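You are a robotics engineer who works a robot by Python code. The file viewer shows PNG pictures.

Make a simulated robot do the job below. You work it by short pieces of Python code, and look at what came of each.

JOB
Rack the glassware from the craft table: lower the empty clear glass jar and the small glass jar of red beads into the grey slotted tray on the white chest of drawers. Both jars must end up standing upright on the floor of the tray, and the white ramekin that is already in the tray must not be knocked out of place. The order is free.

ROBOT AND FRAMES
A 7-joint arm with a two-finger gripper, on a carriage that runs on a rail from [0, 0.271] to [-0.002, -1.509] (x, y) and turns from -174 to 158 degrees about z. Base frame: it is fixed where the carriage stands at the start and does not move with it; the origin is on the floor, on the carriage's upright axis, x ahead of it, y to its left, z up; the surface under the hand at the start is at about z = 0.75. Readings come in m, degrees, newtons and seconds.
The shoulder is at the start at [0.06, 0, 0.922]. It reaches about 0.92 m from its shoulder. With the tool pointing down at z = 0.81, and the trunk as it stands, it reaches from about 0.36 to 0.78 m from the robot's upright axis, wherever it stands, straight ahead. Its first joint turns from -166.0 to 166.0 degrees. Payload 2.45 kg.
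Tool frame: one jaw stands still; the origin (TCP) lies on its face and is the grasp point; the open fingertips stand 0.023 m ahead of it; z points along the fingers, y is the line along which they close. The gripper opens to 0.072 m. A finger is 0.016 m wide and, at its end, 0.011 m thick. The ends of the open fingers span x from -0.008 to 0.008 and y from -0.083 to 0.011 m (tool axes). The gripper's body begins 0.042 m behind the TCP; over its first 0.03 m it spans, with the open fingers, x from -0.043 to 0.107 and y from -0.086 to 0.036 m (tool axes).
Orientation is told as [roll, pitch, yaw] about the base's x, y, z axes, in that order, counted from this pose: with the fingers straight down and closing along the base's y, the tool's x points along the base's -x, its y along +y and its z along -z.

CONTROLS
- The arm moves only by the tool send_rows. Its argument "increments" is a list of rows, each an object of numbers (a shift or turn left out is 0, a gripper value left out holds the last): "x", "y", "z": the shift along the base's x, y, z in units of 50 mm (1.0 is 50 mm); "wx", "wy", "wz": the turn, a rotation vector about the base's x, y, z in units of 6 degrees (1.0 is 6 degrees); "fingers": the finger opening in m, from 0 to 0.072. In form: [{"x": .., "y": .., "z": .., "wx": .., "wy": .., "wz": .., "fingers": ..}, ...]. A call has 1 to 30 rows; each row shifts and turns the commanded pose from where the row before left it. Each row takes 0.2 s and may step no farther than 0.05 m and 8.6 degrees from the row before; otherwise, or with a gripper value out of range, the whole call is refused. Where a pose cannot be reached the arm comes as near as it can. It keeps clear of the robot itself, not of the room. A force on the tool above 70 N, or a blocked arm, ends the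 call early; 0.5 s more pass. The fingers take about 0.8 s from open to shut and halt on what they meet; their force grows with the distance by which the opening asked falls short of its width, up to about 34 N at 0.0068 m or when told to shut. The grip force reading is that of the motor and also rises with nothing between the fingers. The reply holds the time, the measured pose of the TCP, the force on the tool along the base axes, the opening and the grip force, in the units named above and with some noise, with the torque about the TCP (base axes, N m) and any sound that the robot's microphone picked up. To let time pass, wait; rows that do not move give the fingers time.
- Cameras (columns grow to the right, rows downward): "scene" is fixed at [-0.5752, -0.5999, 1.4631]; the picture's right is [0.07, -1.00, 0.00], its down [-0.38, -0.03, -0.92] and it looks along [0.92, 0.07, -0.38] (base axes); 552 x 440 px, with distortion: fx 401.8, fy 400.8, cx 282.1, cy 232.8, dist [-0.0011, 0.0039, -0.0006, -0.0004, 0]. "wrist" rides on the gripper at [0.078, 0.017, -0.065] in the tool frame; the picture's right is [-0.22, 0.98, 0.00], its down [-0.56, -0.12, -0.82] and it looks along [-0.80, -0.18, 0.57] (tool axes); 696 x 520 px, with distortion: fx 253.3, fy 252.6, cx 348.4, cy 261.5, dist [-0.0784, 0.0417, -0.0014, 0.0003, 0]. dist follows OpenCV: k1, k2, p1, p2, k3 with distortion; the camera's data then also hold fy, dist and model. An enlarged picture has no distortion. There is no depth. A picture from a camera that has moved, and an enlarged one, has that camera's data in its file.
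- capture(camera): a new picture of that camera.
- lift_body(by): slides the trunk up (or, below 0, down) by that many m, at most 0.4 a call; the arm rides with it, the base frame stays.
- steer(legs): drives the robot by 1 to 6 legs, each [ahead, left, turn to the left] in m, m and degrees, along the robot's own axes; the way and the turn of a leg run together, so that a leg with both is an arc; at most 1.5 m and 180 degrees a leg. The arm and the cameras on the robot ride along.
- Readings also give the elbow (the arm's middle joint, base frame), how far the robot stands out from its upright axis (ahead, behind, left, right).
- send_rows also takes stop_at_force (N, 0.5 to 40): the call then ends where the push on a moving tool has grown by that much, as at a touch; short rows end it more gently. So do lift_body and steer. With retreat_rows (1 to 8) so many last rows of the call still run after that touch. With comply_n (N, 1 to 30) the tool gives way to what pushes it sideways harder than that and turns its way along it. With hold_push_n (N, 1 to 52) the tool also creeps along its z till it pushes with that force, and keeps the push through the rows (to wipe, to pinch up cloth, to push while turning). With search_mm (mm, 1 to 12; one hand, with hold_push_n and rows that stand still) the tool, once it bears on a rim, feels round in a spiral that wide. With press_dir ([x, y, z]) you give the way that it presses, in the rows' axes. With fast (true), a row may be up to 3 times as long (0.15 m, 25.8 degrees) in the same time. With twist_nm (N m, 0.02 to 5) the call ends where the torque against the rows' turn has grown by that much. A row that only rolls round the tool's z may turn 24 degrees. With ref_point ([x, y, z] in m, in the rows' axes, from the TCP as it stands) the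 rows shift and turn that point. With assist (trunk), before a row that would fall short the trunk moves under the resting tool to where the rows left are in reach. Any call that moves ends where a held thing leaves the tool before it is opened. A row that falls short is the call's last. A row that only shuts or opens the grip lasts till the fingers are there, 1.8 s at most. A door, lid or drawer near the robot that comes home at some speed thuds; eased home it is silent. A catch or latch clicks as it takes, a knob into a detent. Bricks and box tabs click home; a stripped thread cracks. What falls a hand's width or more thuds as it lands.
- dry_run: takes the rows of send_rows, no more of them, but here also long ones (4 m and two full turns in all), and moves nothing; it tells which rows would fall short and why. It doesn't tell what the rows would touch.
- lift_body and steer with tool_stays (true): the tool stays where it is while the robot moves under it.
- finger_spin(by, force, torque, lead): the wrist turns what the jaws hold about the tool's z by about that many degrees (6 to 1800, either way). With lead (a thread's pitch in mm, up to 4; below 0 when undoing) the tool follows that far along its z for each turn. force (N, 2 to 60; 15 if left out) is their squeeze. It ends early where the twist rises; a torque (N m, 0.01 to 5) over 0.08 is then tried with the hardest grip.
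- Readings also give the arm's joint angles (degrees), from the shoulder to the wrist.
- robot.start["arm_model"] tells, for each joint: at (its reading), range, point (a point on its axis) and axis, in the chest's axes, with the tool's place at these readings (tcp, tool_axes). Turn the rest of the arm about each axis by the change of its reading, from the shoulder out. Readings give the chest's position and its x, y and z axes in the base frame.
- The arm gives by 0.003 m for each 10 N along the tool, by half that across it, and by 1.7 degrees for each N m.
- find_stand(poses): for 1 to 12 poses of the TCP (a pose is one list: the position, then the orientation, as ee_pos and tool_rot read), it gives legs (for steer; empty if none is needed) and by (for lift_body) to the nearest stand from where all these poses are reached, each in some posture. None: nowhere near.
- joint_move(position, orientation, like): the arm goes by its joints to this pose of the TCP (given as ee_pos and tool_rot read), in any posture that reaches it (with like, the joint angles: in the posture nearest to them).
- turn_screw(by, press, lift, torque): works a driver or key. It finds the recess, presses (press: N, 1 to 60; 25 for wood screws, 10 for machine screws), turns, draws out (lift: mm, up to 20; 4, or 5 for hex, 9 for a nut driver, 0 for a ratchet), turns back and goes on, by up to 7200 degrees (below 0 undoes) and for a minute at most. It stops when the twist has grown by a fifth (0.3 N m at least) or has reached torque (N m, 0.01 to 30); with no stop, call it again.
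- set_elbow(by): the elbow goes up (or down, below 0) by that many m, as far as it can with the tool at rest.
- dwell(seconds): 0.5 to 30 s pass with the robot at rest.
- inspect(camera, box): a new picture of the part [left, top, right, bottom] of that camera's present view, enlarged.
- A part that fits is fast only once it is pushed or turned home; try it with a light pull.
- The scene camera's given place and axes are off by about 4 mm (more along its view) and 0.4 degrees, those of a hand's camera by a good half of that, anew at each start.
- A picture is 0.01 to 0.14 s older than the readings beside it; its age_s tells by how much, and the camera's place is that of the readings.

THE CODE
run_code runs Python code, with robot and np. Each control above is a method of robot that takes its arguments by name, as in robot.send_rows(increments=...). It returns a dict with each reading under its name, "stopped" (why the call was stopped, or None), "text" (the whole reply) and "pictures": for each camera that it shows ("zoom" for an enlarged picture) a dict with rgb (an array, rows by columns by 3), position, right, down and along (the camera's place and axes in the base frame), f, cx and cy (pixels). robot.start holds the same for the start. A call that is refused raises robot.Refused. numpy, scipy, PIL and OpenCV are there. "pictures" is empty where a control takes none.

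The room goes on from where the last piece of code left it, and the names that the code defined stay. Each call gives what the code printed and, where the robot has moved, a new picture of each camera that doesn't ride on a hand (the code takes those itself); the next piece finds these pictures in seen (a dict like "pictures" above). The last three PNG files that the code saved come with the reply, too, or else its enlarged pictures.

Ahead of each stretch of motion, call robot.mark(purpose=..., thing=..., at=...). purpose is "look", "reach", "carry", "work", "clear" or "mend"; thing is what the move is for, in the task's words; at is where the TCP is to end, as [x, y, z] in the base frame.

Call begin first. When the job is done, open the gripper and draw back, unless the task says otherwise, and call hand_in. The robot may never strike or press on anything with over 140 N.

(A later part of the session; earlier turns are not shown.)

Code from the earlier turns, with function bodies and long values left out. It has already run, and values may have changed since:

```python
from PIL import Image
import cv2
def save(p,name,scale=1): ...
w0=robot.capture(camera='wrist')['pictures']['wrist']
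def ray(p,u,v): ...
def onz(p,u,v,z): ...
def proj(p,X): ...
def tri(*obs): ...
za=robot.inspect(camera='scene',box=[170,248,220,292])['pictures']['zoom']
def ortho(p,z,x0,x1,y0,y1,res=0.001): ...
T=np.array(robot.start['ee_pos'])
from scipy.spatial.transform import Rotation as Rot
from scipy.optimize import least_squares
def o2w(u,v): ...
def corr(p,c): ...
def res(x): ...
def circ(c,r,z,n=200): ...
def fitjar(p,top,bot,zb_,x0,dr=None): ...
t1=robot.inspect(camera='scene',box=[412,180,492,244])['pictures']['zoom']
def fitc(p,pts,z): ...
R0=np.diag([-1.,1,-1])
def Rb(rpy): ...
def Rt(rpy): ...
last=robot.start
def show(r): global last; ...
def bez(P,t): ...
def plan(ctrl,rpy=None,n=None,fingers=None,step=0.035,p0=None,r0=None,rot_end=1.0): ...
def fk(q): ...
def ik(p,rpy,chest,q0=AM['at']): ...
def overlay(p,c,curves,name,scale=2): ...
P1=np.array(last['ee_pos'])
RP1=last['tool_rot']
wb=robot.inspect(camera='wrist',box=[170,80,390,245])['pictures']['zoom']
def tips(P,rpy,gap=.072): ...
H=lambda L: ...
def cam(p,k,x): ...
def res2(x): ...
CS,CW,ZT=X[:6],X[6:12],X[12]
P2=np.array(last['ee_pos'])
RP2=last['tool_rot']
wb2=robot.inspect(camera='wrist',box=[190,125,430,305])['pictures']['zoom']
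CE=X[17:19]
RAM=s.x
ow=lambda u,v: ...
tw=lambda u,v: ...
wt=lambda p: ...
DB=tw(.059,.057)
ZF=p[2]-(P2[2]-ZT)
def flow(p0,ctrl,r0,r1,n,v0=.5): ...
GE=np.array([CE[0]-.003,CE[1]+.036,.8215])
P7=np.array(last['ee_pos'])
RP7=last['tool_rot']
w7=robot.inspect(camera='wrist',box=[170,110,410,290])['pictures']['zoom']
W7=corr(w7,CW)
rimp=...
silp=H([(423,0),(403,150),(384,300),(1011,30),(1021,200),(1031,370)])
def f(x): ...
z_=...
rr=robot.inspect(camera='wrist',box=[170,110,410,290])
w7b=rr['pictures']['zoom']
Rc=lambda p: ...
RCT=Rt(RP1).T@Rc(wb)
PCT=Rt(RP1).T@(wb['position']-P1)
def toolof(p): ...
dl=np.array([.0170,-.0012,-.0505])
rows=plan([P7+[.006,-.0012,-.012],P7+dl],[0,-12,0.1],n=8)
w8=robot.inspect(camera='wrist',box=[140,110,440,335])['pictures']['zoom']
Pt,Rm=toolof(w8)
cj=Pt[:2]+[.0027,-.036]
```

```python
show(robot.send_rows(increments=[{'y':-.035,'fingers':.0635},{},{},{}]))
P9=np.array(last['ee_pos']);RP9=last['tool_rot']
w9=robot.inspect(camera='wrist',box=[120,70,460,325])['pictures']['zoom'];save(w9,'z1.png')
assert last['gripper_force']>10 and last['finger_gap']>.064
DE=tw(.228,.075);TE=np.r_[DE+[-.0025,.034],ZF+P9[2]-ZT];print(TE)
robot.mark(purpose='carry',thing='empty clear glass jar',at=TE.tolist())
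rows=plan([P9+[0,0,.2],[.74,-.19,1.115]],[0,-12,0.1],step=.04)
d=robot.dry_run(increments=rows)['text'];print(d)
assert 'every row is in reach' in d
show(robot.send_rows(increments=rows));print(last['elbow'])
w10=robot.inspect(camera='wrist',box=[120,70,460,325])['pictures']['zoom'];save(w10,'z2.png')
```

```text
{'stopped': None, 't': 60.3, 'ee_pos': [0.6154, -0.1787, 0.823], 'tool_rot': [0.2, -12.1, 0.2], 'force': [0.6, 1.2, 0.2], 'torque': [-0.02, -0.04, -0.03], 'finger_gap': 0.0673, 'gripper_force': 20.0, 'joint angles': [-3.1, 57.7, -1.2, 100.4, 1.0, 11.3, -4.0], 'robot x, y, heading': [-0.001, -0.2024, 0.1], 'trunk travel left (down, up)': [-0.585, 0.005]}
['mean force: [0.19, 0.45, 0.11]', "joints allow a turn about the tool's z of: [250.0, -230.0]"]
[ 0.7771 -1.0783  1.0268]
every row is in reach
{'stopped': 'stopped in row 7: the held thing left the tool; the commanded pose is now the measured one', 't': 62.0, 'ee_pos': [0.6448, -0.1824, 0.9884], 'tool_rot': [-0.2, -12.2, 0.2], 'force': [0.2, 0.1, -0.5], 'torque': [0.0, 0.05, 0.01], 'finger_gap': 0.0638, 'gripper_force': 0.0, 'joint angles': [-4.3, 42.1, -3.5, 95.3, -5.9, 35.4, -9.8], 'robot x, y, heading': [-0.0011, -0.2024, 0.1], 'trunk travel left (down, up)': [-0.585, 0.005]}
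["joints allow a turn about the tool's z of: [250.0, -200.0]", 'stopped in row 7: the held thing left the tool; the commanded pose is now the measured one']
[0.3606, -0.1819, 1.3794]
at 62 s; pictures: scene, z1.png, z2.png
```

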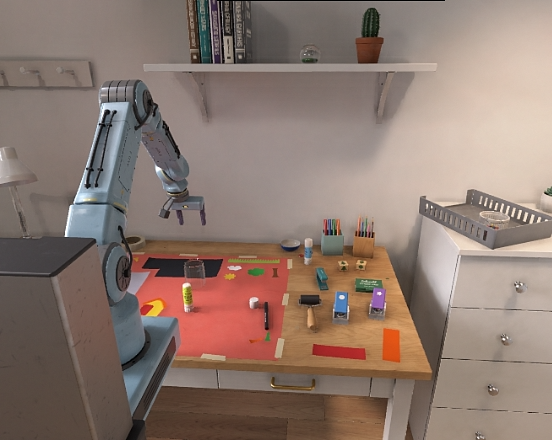

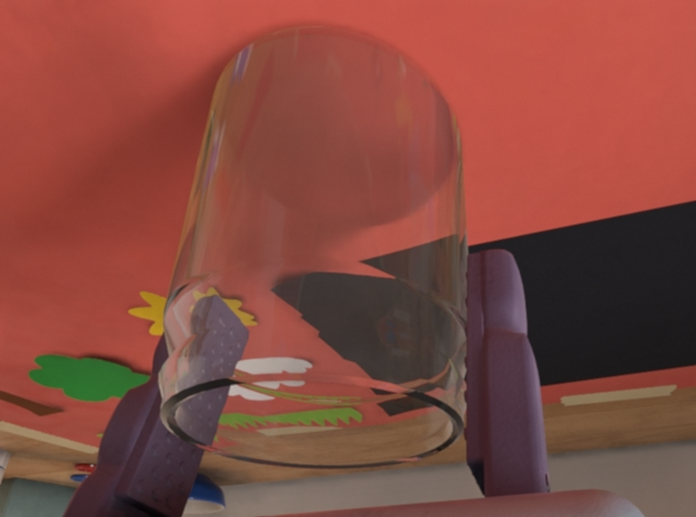

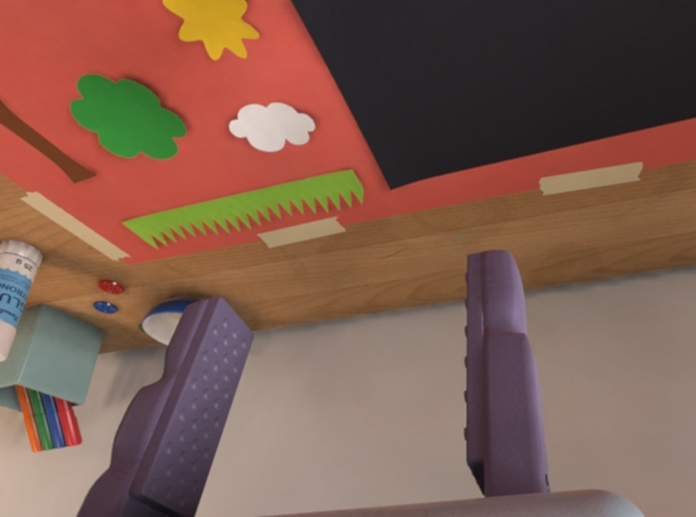

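```python
print(last['text'])
za2=robot.inspect(camera='scene',box=[170,248,220,292])['pictures']['zoom']
save(za2,'z1.png',2)
w11=robot.capture(camera='wrist')['pictures']['wrist']
overlay(w11,CW,[circ(CE,.0313,.8367,40)],'w0.png')
```

```text
t: 62.0
ee_pos: [0.6448, -0.1824, 0.9884]
tool_rot: [-0.2, -12.2, 0.2]
force: [0.2, 0.1, -0.5]
torque: [0.0, 0.05, 0.01]
finger_gap: 0.0638
gripper_force: 0.0
joint angles: [-4.3, 42.1, -3.5, 95.3, -5.9, 35.4, -9.8]
elbow: [0.3606, -0.1819, 1.3794]
joints allow a turn about the tool's z of: [250.0, -200.0]
trunk travel left (down, up): [-0.585, 0.005]
robot x, y, heading: [-0.0011, -0.2024, 0.1]
stands out: [0.678, 0.228, 0.682, 1.519]
chest position: [-0.0012, -0.2008, 1.102]
chest axes: [[1.0, 0.0015, 0.0001], [-0.0015, 1.0, 0.0], [-0.0001, 0.0, 1.0]]
stopped in row 7: the held thing left the tool; the commanded pose is now the measured one
at 62 s; pictures: z1.png, w0.png
```

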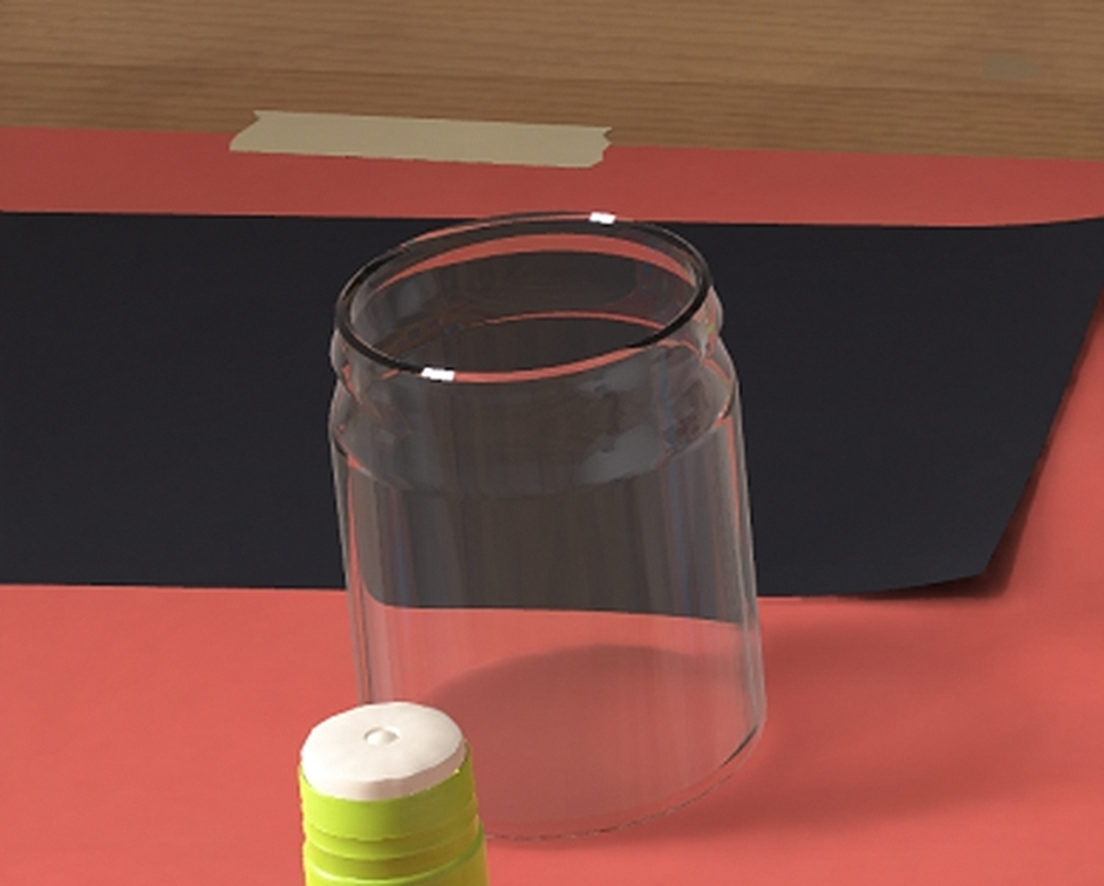

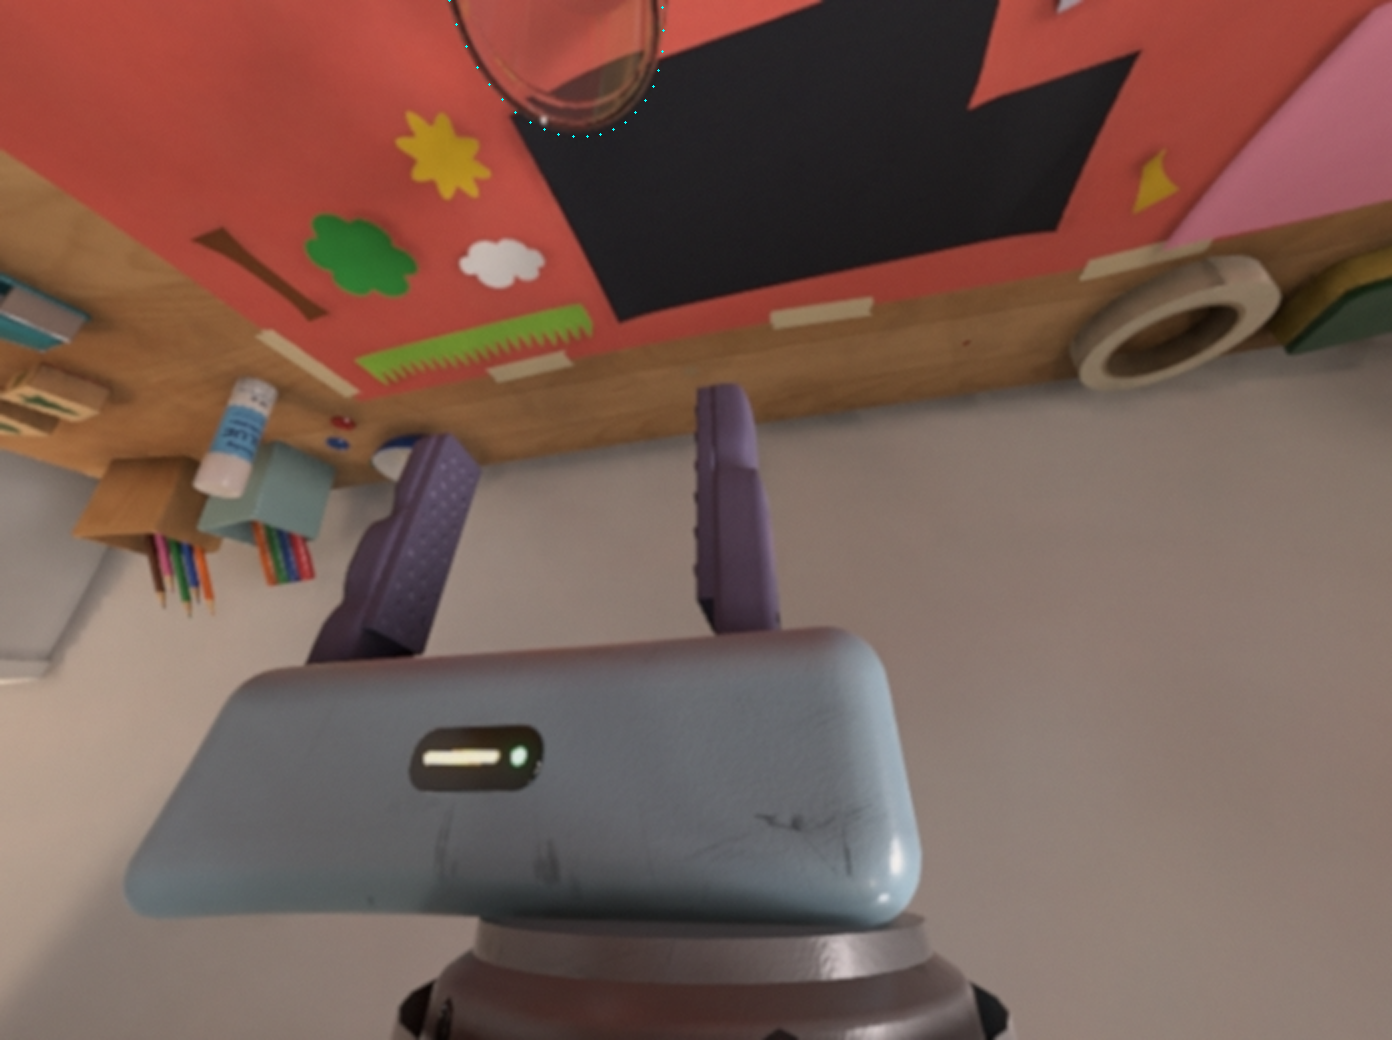

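```python
ZA=corr(za,CS);sh=onz(ZA,*H((438,375)),.8367)-onz(ZA,*H((431,377)),.8367);print(sh)
GE=np.array([.6135+sh[0]*.5,-.1772+sh[1],.815])
robot.mark(purpose='mend',thing='empty clear glass jar',at=GE.tolist())
pre=GE+[-.006,0,.055]
show(robot.send_rows(increments=plan([pre+[0,0,.06],pre],[0,-12,0.1],fingers=.072,step=.03)))
P7=np.array(last['ee_pos']);RP7=last['tool_rot']
w7=robot.inspect(camera='wrist',box=[170,90,410,270])['pictures']['zoom']
Pt,Rm=toolof(w7);print(Pt)
cj=Pt[:2]+[.009,-.036]
overlay(w7,CW,[circ(cj,.0311,.8355,90),circ(cj,.0343,.815,60)],'w0.png')
```

```text
[ 0.0008 -0.001   0.    ]
{'stopped': None, 't': 63.9, 'ee_pos': [0.609, -0.1765, 0.8689], 'tool_rot': [-0.3, -12.4, 0.4], 'force': [-0.8, 0.1, -0.6], 'torque': [-0.01, 0.02, 0.01], 'finger_gap': 0.0721, 'gripper_force': 0.0, 'joint angles': [-4.2, 51.5, -2.1, 103.9, -0.1, 14.4, -4.1], 'robot x, y, heading': [-0.001, -0.2024, 0.1], 'trunk travel left (down, up)': [-0.585, 0.005]}
["joints allow a turn about the tool's z of: [250.0, -220.0]"]
[ 0.6088 -0.1758  0.8678]
at 64 s; pictures: scene, w0.png
```

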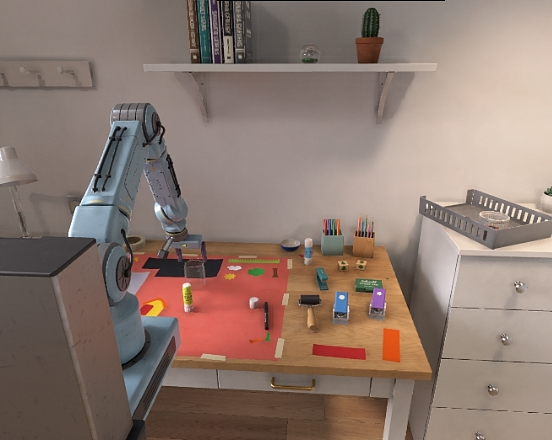

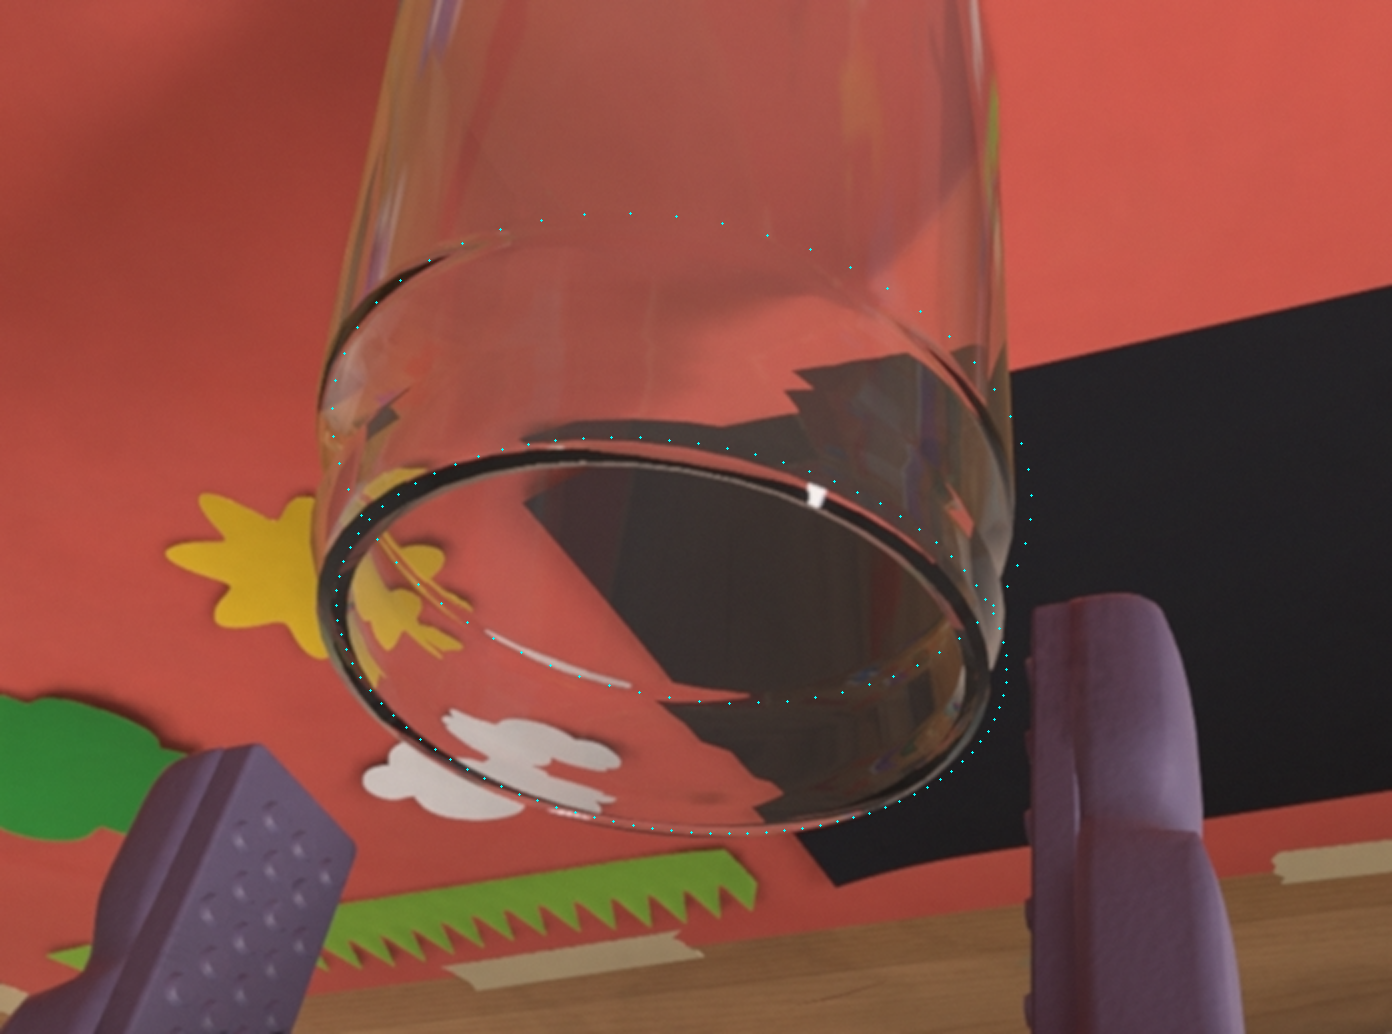

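```python
dl=np.array([.0062,-.0015,-.054])
show(robot.send_rows(increments=plan([P7+[.003,-.0015,-.010],P7+dl],None,n=8),stop_at_force=4))
assert last['stopped'] is None
show(robot.send_rows(increments=[{'y':-.035,'fingers':.058},{},{},{}]))
P9=np.array(last['ee_pos']);RP9=last['tool_rot']
w9=robot.inspect(camera='wrist',box=[120,70,460,335])['pictures']['zoom']
show(robot.send_rows(increments=[{'z':.04}]*4+[{}]*3))
w10=robot.inspect(camera='wrist',box=[120,70,460,335])['pictures']['zoom']
Image.fromarray(np.hstack([w9['rgb'],w10['rgb']])).save('z1.png')
save(robot.inspect(camera='scene',box=[170,248,220,292])['pictures']['zoom'],'z2.png',2)
```

```text
{'stopped': None, 't': 66.6, 'ee_pos': [0.6138, -0.1798, 0.816], 'tool_rot': [-0.2, -12.1, 0.2], 'force': [-0.7, 0.5, -0.2], 'torque': [0.01, 0.0, 0.01], 'finger_gap': 0.0721, 'gripper_force': 0.0, 'joint angles': [-3.6, 58.4, -1.6, 100.7, 1.0, 10.1, -3.1], 'robot x, y, heading': [-0.001, -0.2024, 0.1], 'trunk travel left (down, up)': [-0.585, 0.005]}
["joints allow a turn about the tool's z of: [250.0, -230.0]"]
{'stopped': None, 't': 67.5, 'ee_pos': [0.6146, -0.1801, 0.8146], 'tool_rot': [-0.1, -12.1, 0.2], 'force': [-0.2, 0.6, 0.3], 'torque': [0.05, 0.03, 0.0], 'finger_gap': 0.0664, 'gripper_force': 29.3, 'joint angles': [-3.2, 58.4, -1.5, 100.7, 0.9, 10.0, -3.3], 'robot x, y, heading': [-0.001, -0.2024, 0.1], 'trunk travel left (down, up)': [-0.585, 0.005]}
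['mean force: [-0.06, 0.27, 0.52]', "joints allow a turn about the tool's z of: [250.0, -230.0]"]
{'stopped': None, 't': 69.0, 'ee_pos': [0.6143, -0.1822, 0.8237], 'tool_rot': [-0.1, -12.1, 0.2], 'force': [0.1, 0.0, -1.0], 'torque': [0.08, -0.05, 0.02], 'finger_gap': 0.0664, 'gripper_force': 29.7, 'joint angles': [-3.1, 57.4, -1.5, 101.0, 0.6, 10.8, -3.5], 'robot x, y, heading': [-0.001, -0.2024, 0.1], 'trunk travel left (down, up)': [-0.585, 0.005]}
['mean force: [0.21, 0.13, -1.51]', "joints allow a turn about the tool's z of: [250.0, -230.0]"]
at 69 s; pictures: scene, z1.png, z2.png
```

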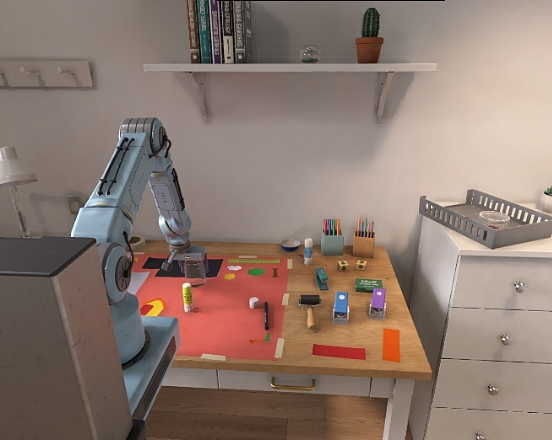

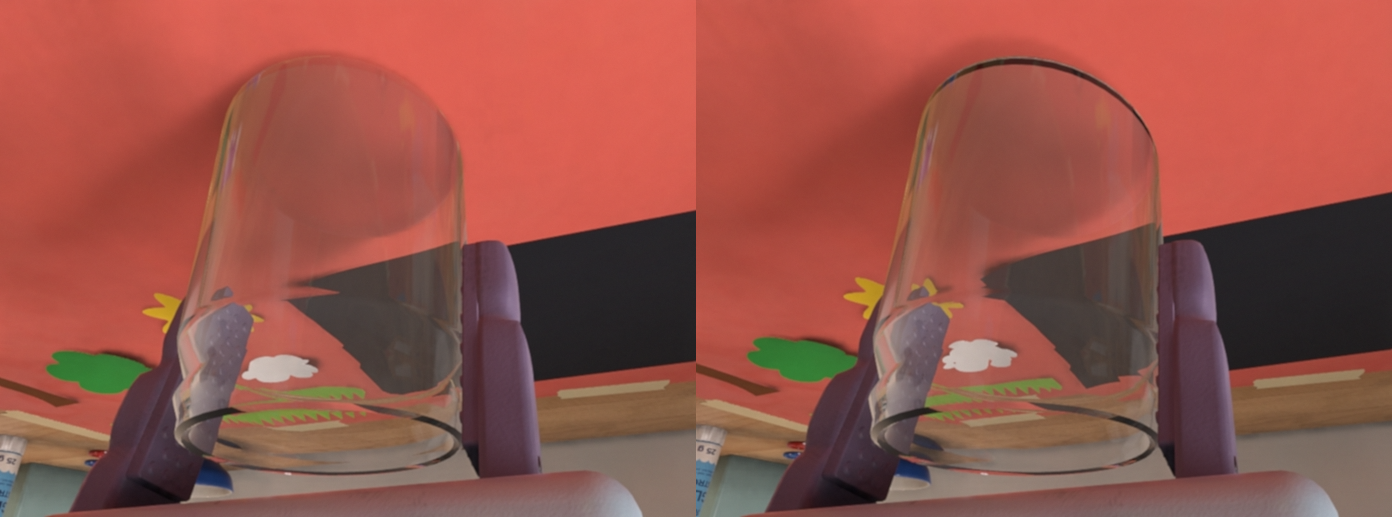

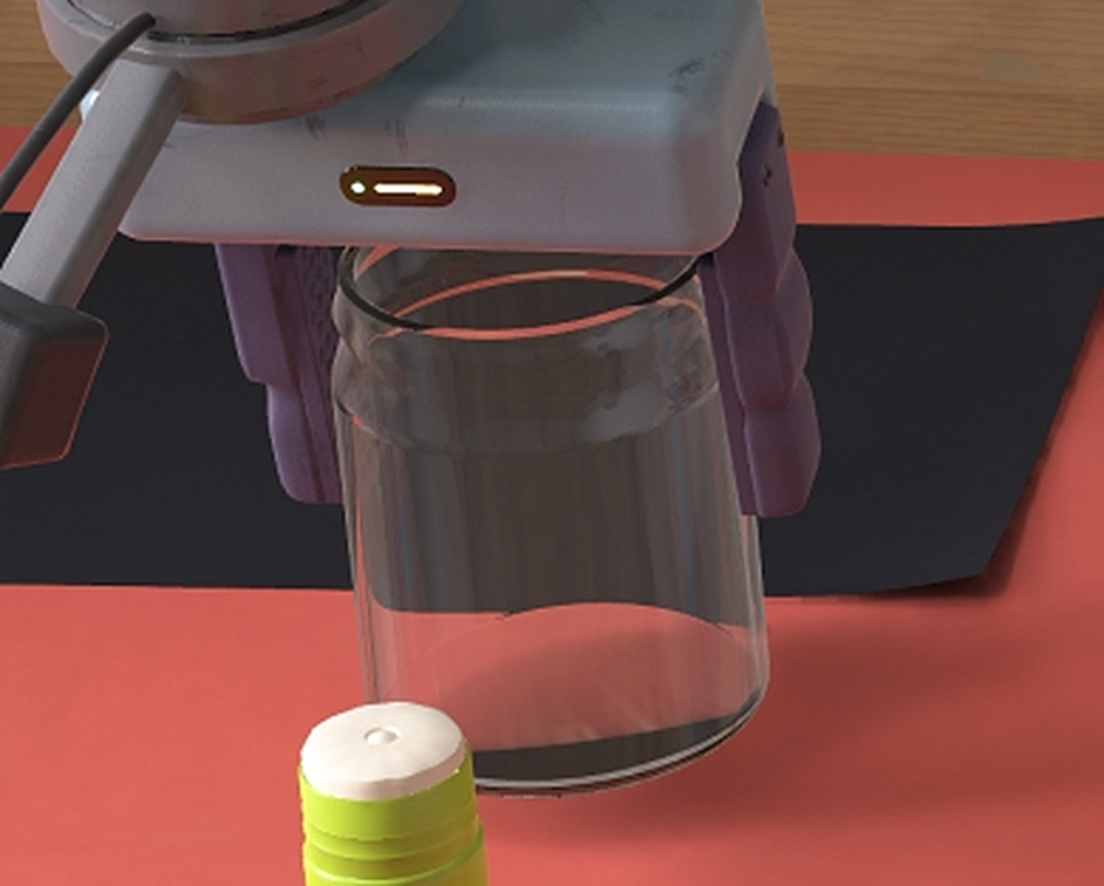

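```python
show(robot.dwell(seconds=3))
w12=robot.inspect(camera='wrist',box=[120,70,460,335])['pictures']['zoom']
def rimv(p,cols=(200,215,400,420),lo=400,hi=440):
    G=p['rgb'].astype(float).mean(2);out=[]
    for c in cols:
        col=G[lo:hi,c-1:c+2].mean(1);w=np.clip((col.min()+np.median(col))/2-col,0,None);out.append(lo+(w*np.arange(hi-lo)).sum()/w.sum())
    return np.round(out,1)
for p in (w9,w10,w12): print(rimv(p),rimv(p,(230,250,380,400),455,485))
Image.fromarray(np.vstack([cv2.resize(p['rgb'][380:495,150:500],None,fx=3,fy=3,interpolation=cv2.INTER_CUBIC) for p in (w9,w10,w12)])).save('z1.png')
```

```text
{'stopped': None, 't': 72.0, 'ee_pos': [0.6144, -0.1822, 0.8236], 'tool_rot': [-0.1, -12.1, 0.2], 'force': [-0.5, -0.1, -1.1], 'torque': [0.06, -0.01, -0.03], 'finger_gap': 0.0664, 'gripper_force': 29.0, 'joint angles': [-3.1, 57.4, -1.5, 101.0, 0.6, 10.8, -3.5], 'robot x, y, heading': [-0.001, -0.2024, 0.1], 'trunk travel left (down, up)': [-0.585, 0.005]}
['mean force: [-0.11, -0.17, -1.62]']
[417.7 413.6 413.2 418.3] [480.9 466.7 471.2 469. ]
[417.6 413.6 413.4 418.2] [465.4 466.6 471.2 469. ]
[417.6 413.6 413.3 418.2] [463.7 466.5 471.2 469. ]
at 72 s; pictures: scene, z1.png
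```

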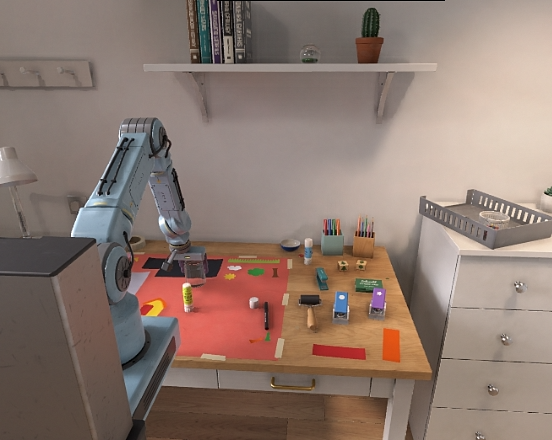

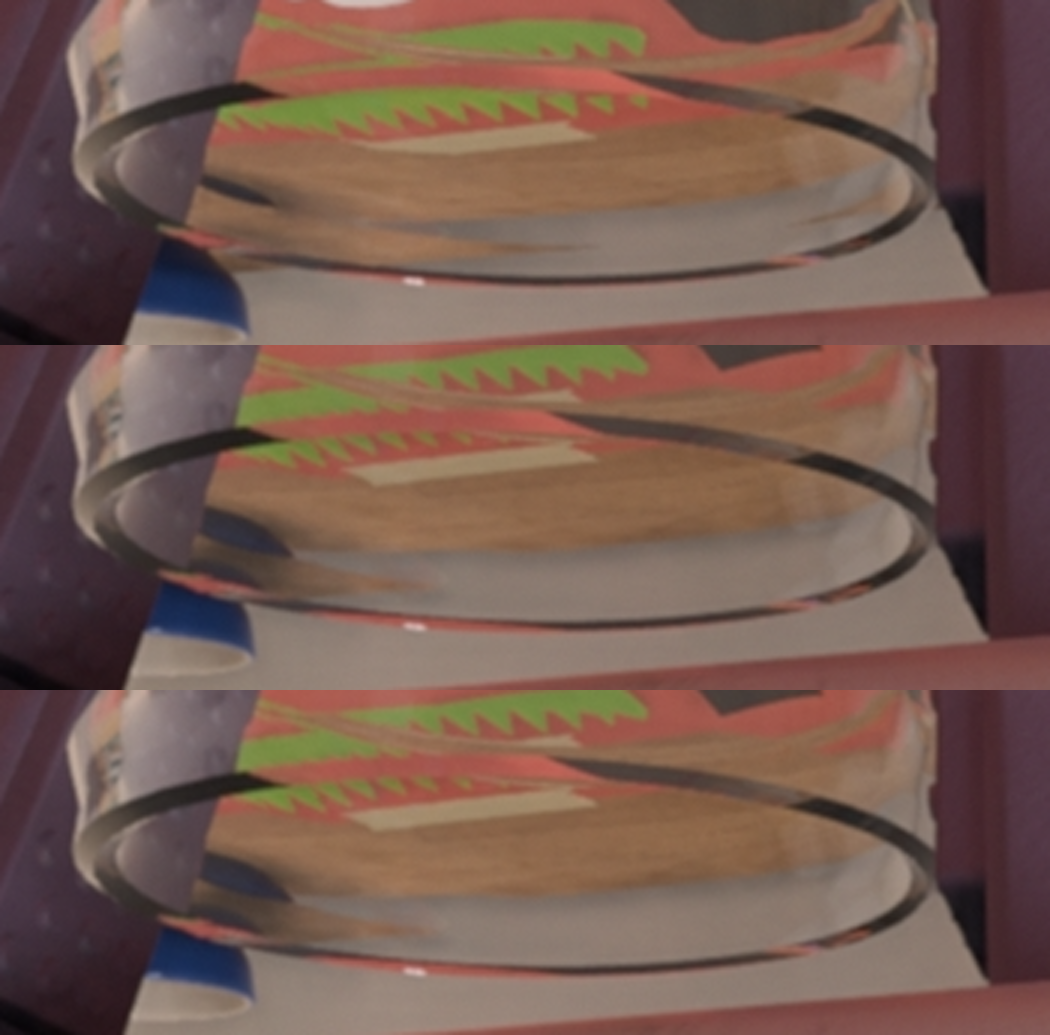

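```python
HE=P9[2]-ZT
TE=np.r_[DE+[-.003,.0335],ZF+HE];print(TE)
robot.mark(purpose='carry',thing='empty clear glass jar',at=TE.tolist())
p=np.array(last['ee_pos'])
rows=plan([p+[0,0,.2],[.75,-.19,1.108]],None,n=20,fingers=0.0)
d=robot.dry_run(increments=rows)['text'];print(d)
assert 'every row is in reach' in d
show(robot.send_rows(increments=rows));print(last['elbow'])
w13=robot.inspect(camera='wrist',box=[120,70,460,335])['pictures']['zoom']
print(rimv(w13),rimv(w13,(230,250,380,400),455,485))
Image.fromarray(np.hstack([w12['rgb'],w13['rgb']])).save('z1.png')
```

```text
[ 0.7766 -1.0788  1.0184]
every row is in reach
{'stopped': None, 't': 76.2, 'ee_pos': [0.7508, -0.1896, 1.1083], 'tool_rot': [-0.1, -12.1, 0.1], 'force': [-0.3, -0.1, -1.4], 'torque': [0.06, -0.01, 0.03], 'finger_gap': 0.0664, 'gripper_force': 29.3, 'joint angles': [-3.0, 49.0, -4.5, 57.3, -16.6, 72.6, -21.1], 'robot x, y, heading': [-0.001, -0.2024, 0.1], 'trunk travel left (down, up)': [-0.585, 0.005]}
["joints allow a turn about the tool's z of: [260.0, -170.0]"]
[0.3902, -0.1825, 1.3377]
[417.8 413.5 412.3 418.1] [463.1 466.4 472.8 467.5]
at 76 s; pictures: scene, z1.png
```

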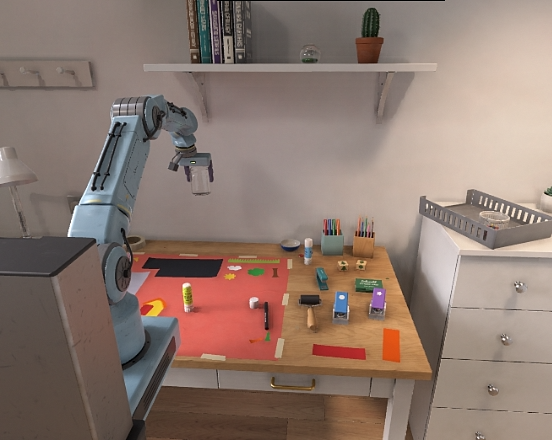

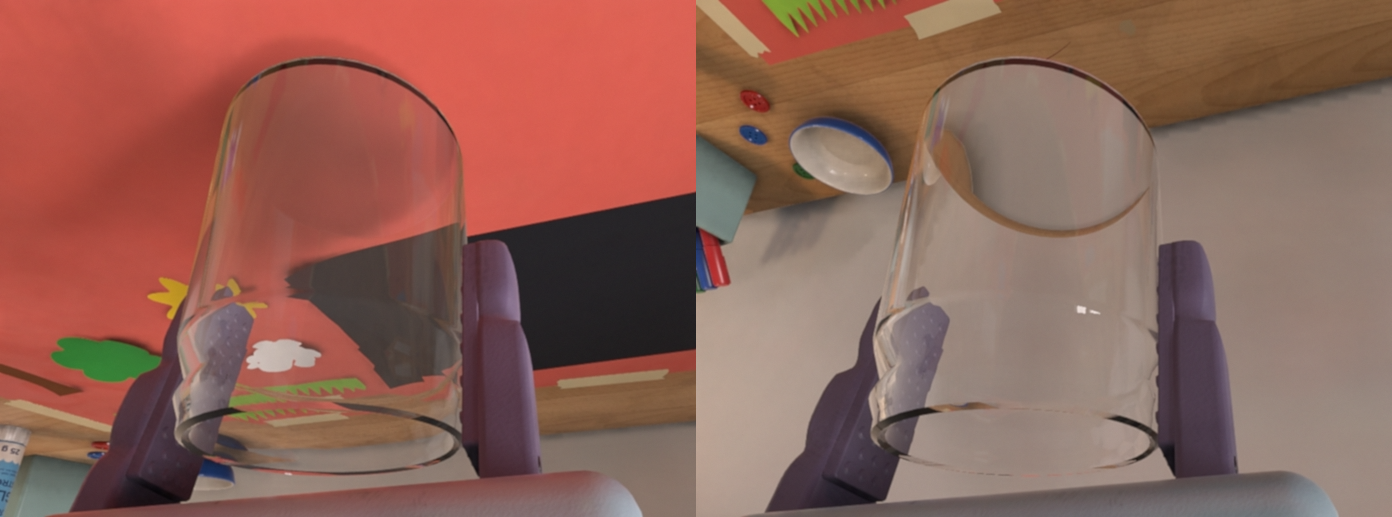

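```python
show(robot.steer(legs=[[-.0025,-.885,0]]))
w14=robot.capture(camera='wrist')['pictures']['wrist']
ln=lambda a_,b_,z:np.array([np.r_[tw(*(np.array(a_)*(1-t)+np.array(b_)*t)),z] for t in np.linspace(0,1,60)])
overlay(w14,CW,[circ(RAM[:2],.046,RAM[2],50),circ(DE,.034,ZF,50),ln((.13,0),(.335,0),1.013),ln((.13,.25),(.335,.25),1.013)],'w0.png')
w13=robot.inspect(camera='wrist',box=[120,70,460,335])['pictures']['zoom'];print(rimv(w13))
save(robot.inspect(camera='scene',box=[395,135,525,245])['pictures']['zoom'],'z1.png')
```

```text
{'stopped': None, 't': 81.0, 'ee_pos': [0.7504, -1.0772, 1.1087], 'tool_rot': [-0.2, -12.2, -1.0], 'force': [-0.2, 0.1, -0.8], 'torque': [0.09, 0.01, 0.01], 'finger_gap': 0.0664, 'gripper_force': 29.1, 'joint angles': [-3.0, 49.1, -4.5, 57.2, -16.6, 72.7, -21.2], 'robot x, y, heading': [0.0001, -1.0741, -1.3], 'trunk travel left (down, up)': [-0.585, 0.005]}
[417.6 413.5 414.1 417.9]
at 81 s; pictures: scene, w0.png, z1.png
```

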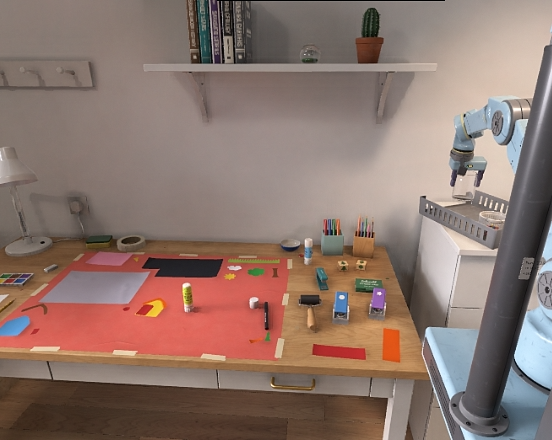

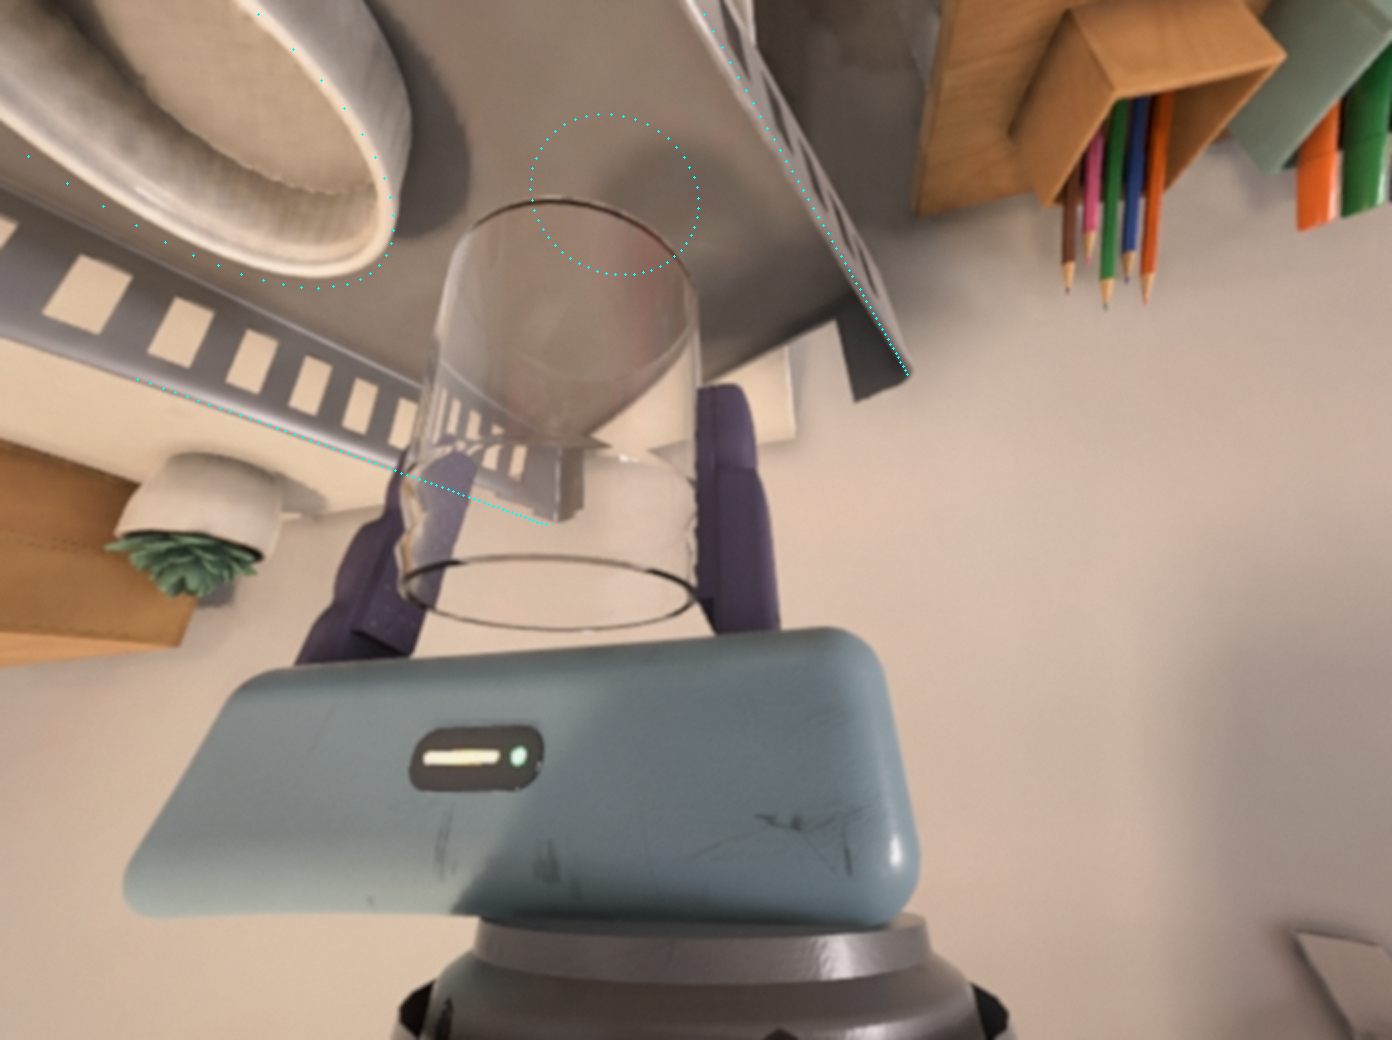

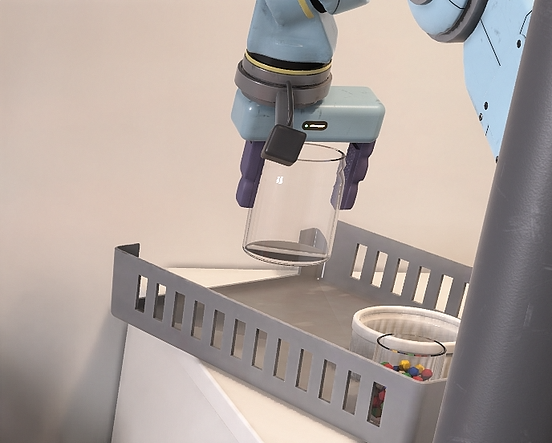

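```python
TE=TE+[.002,-.004,0]
robot.mark(purpose='carry',thing='empty clear glass jar',at=TE.tolist())
e=TE+[0,0,.009]
rows=plan([np.r_[e[:2],1.10],np.r_[e[:2],1.07],e],[-.1,-12.1,-1.0],n=9)
d=robot.dry_run(increments=rows)['text'];print(d)
assert 'every row is in reach' in d
show(robot.send_rows(increments=rows))
assert last['stopped'] is None
show(robot.send_rows(increments=[{'z':-.04}]*8,stop_at_force=2.5))
w15=robot.capture(camera='wrist')['pictures']['wrist'];save(w15,'w0.png')
save(robot.inspect(camera='scene',box=[410,160,515,245])['pictures']['zoom'],'z1.png',2)
```

```text
every row is in reach
{'stopped': None, 't': 83.1, 'ee_pos': [0.779, -1.0836, 1.0266], 'tool_rot': [-0.2, -12.2, -1.0], 'force': [-0.2, 0.3, -1.9], 'torque': [0.04, 0.0, 0.01], 'finger_gap': 0.0664, 'gripper_force': 28.9, 'joint angles': [-2.1, 58.4, -3.8, 52.2, -14.9, 67.3, -19.6], 'robot x, y, heading': [-0.0, -1.0745, -1.3], 'trunk travel left (down, up)': [-0.585, 0.005]}
["joints allow a turn about the tool's z of: [220.0, -170.0]"]
{'stopped': "stopped in row 6: the force on the tool changed by as much as was asked; the commanded pose now lies on the row's line, as far along as the tool got", 't': 84.9, 'ee_pos': [0.7783, -1.0823, 1.0206], 'tool_rot': [-0.3, -12.3, -1.0], 'force': [0.1, 0.0, -0.2], 'torque': [0.01, -0.04, 0.01], 'finger_gap': 0.0664, 'gripper_force': 29.1, 'joint angles': [-2.2, 58.6, -3.7, 53.1, -14.5, 65.9, -19.0], 'robot x, y, heading': [-0.0, -1.0745, -1.3], 'trunk travel left (down, up)': [-0.585, 0.005]}
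["joints allow a turn about the tool's z of: [220.0, -170.0]", "stopped in row 6: the force on the tool changed by as much as was asked; the commanded pose now lies on the row's line, as far along as the tool got"]
at 85 s; pictures: scene, w0.png, z1.png
```

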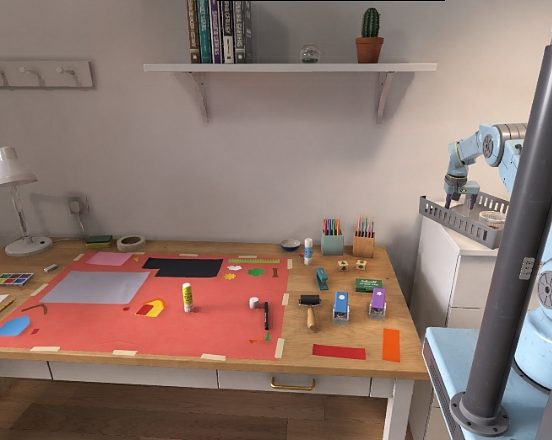

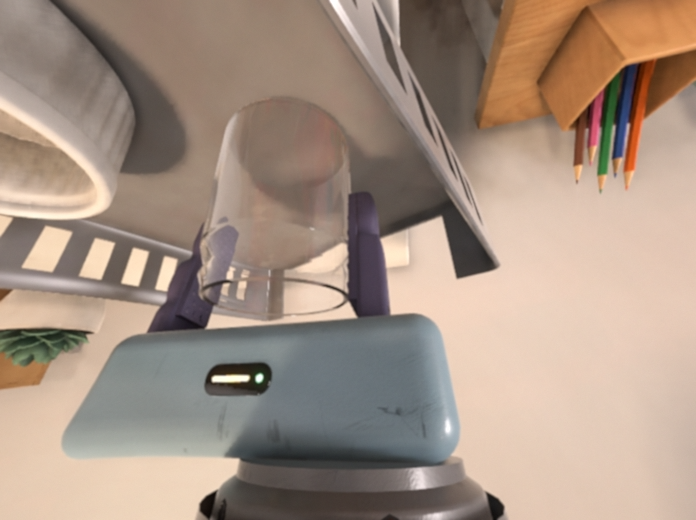

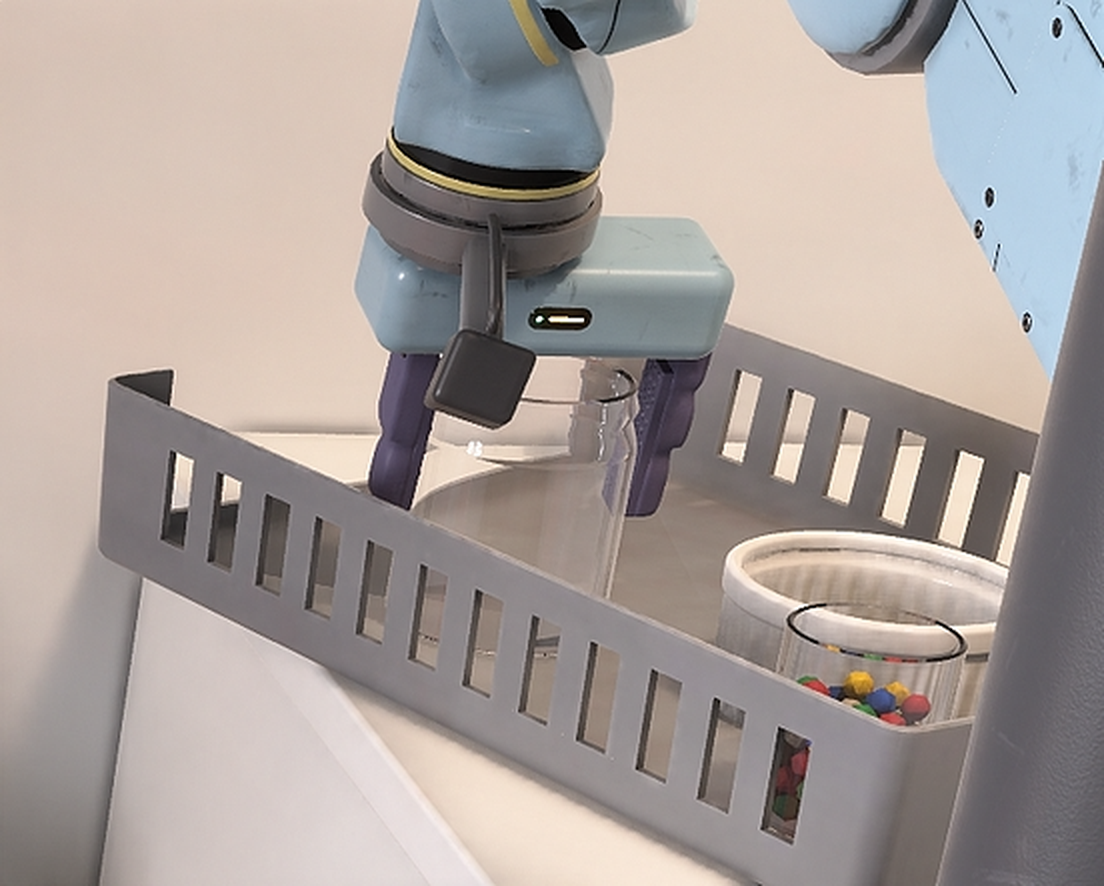

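```python
p=np.array(last['ee_pos']);e=np.array([.57,-1.07,1.16])
robot.mark(purpose='clear',thing='empty clear glass jar',at=e.tolist())
rows=[{'fingers':.072},{'y':.05},{'z':.06},{'z':.16,'x':-.02},{'z':.26,'x':-.04},{'z':.36,'x':-.06}]
p1=p+[-.006,.0025,.042]
rows+=flow(p1,[p1+[-.012,0,.07],e],last['tool_rot'],last['tool_rot'],10,.9)
d=robot.dry_run(increments=rows)['text'];print(d)
assert 'every row is in reach' in d
show(robot.send_rows(increments=rows))
w16=robot.capture(camera='wrist')['pictures']['wrist']
cj=p[:2]+[.002,-.0335]
cur=[circ(cj,.0312,ZF+.0858,40),circ(DB,.024,ZF+.0607,40),circ(RAM[:2],.046,RAM[2],40)]
overlay(w16,CW,cur,'w0.png')
overlay(robot.inspect(camera='scene',box=[410,160,515,245])['pictures']['zoom'],CS,cur,'z1.png')
t1b=robot.inspect(camera='scene',box=[412,180,492,244])['pictures']['zoom']
Image.fromarray(np.hstack([t1['rgb'],t1b['rgb']])).save('z2.png')
```

```text
every row is in reach
{'stopped': None, 't': 89.0, 'ee_pos': [0.5699, -1.069, 1.1589], 'tool_rot': [-0.3, -12.3, -1.0], 'force': [1.1, -0.5, 0.7], 'torque': [-0.02, -0.02, -0.01], 'finger_gap': 0.0719, 'gripper_force': 0.1, 'joint angles': [-5.5, 20.1, -4.5, 100.9, -13.1, 54.7, -14.0], 'robot x, y, heading': [-0.0, -1.0745, -1.3], 'trunk travel left (down, up)': [-0.585, 0.005]}
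["joints allow a turn about the tool's z of: [300.0, -190.0]"]
at 89 s; pictures: scene, w0.png, z1.png, z2.png
```

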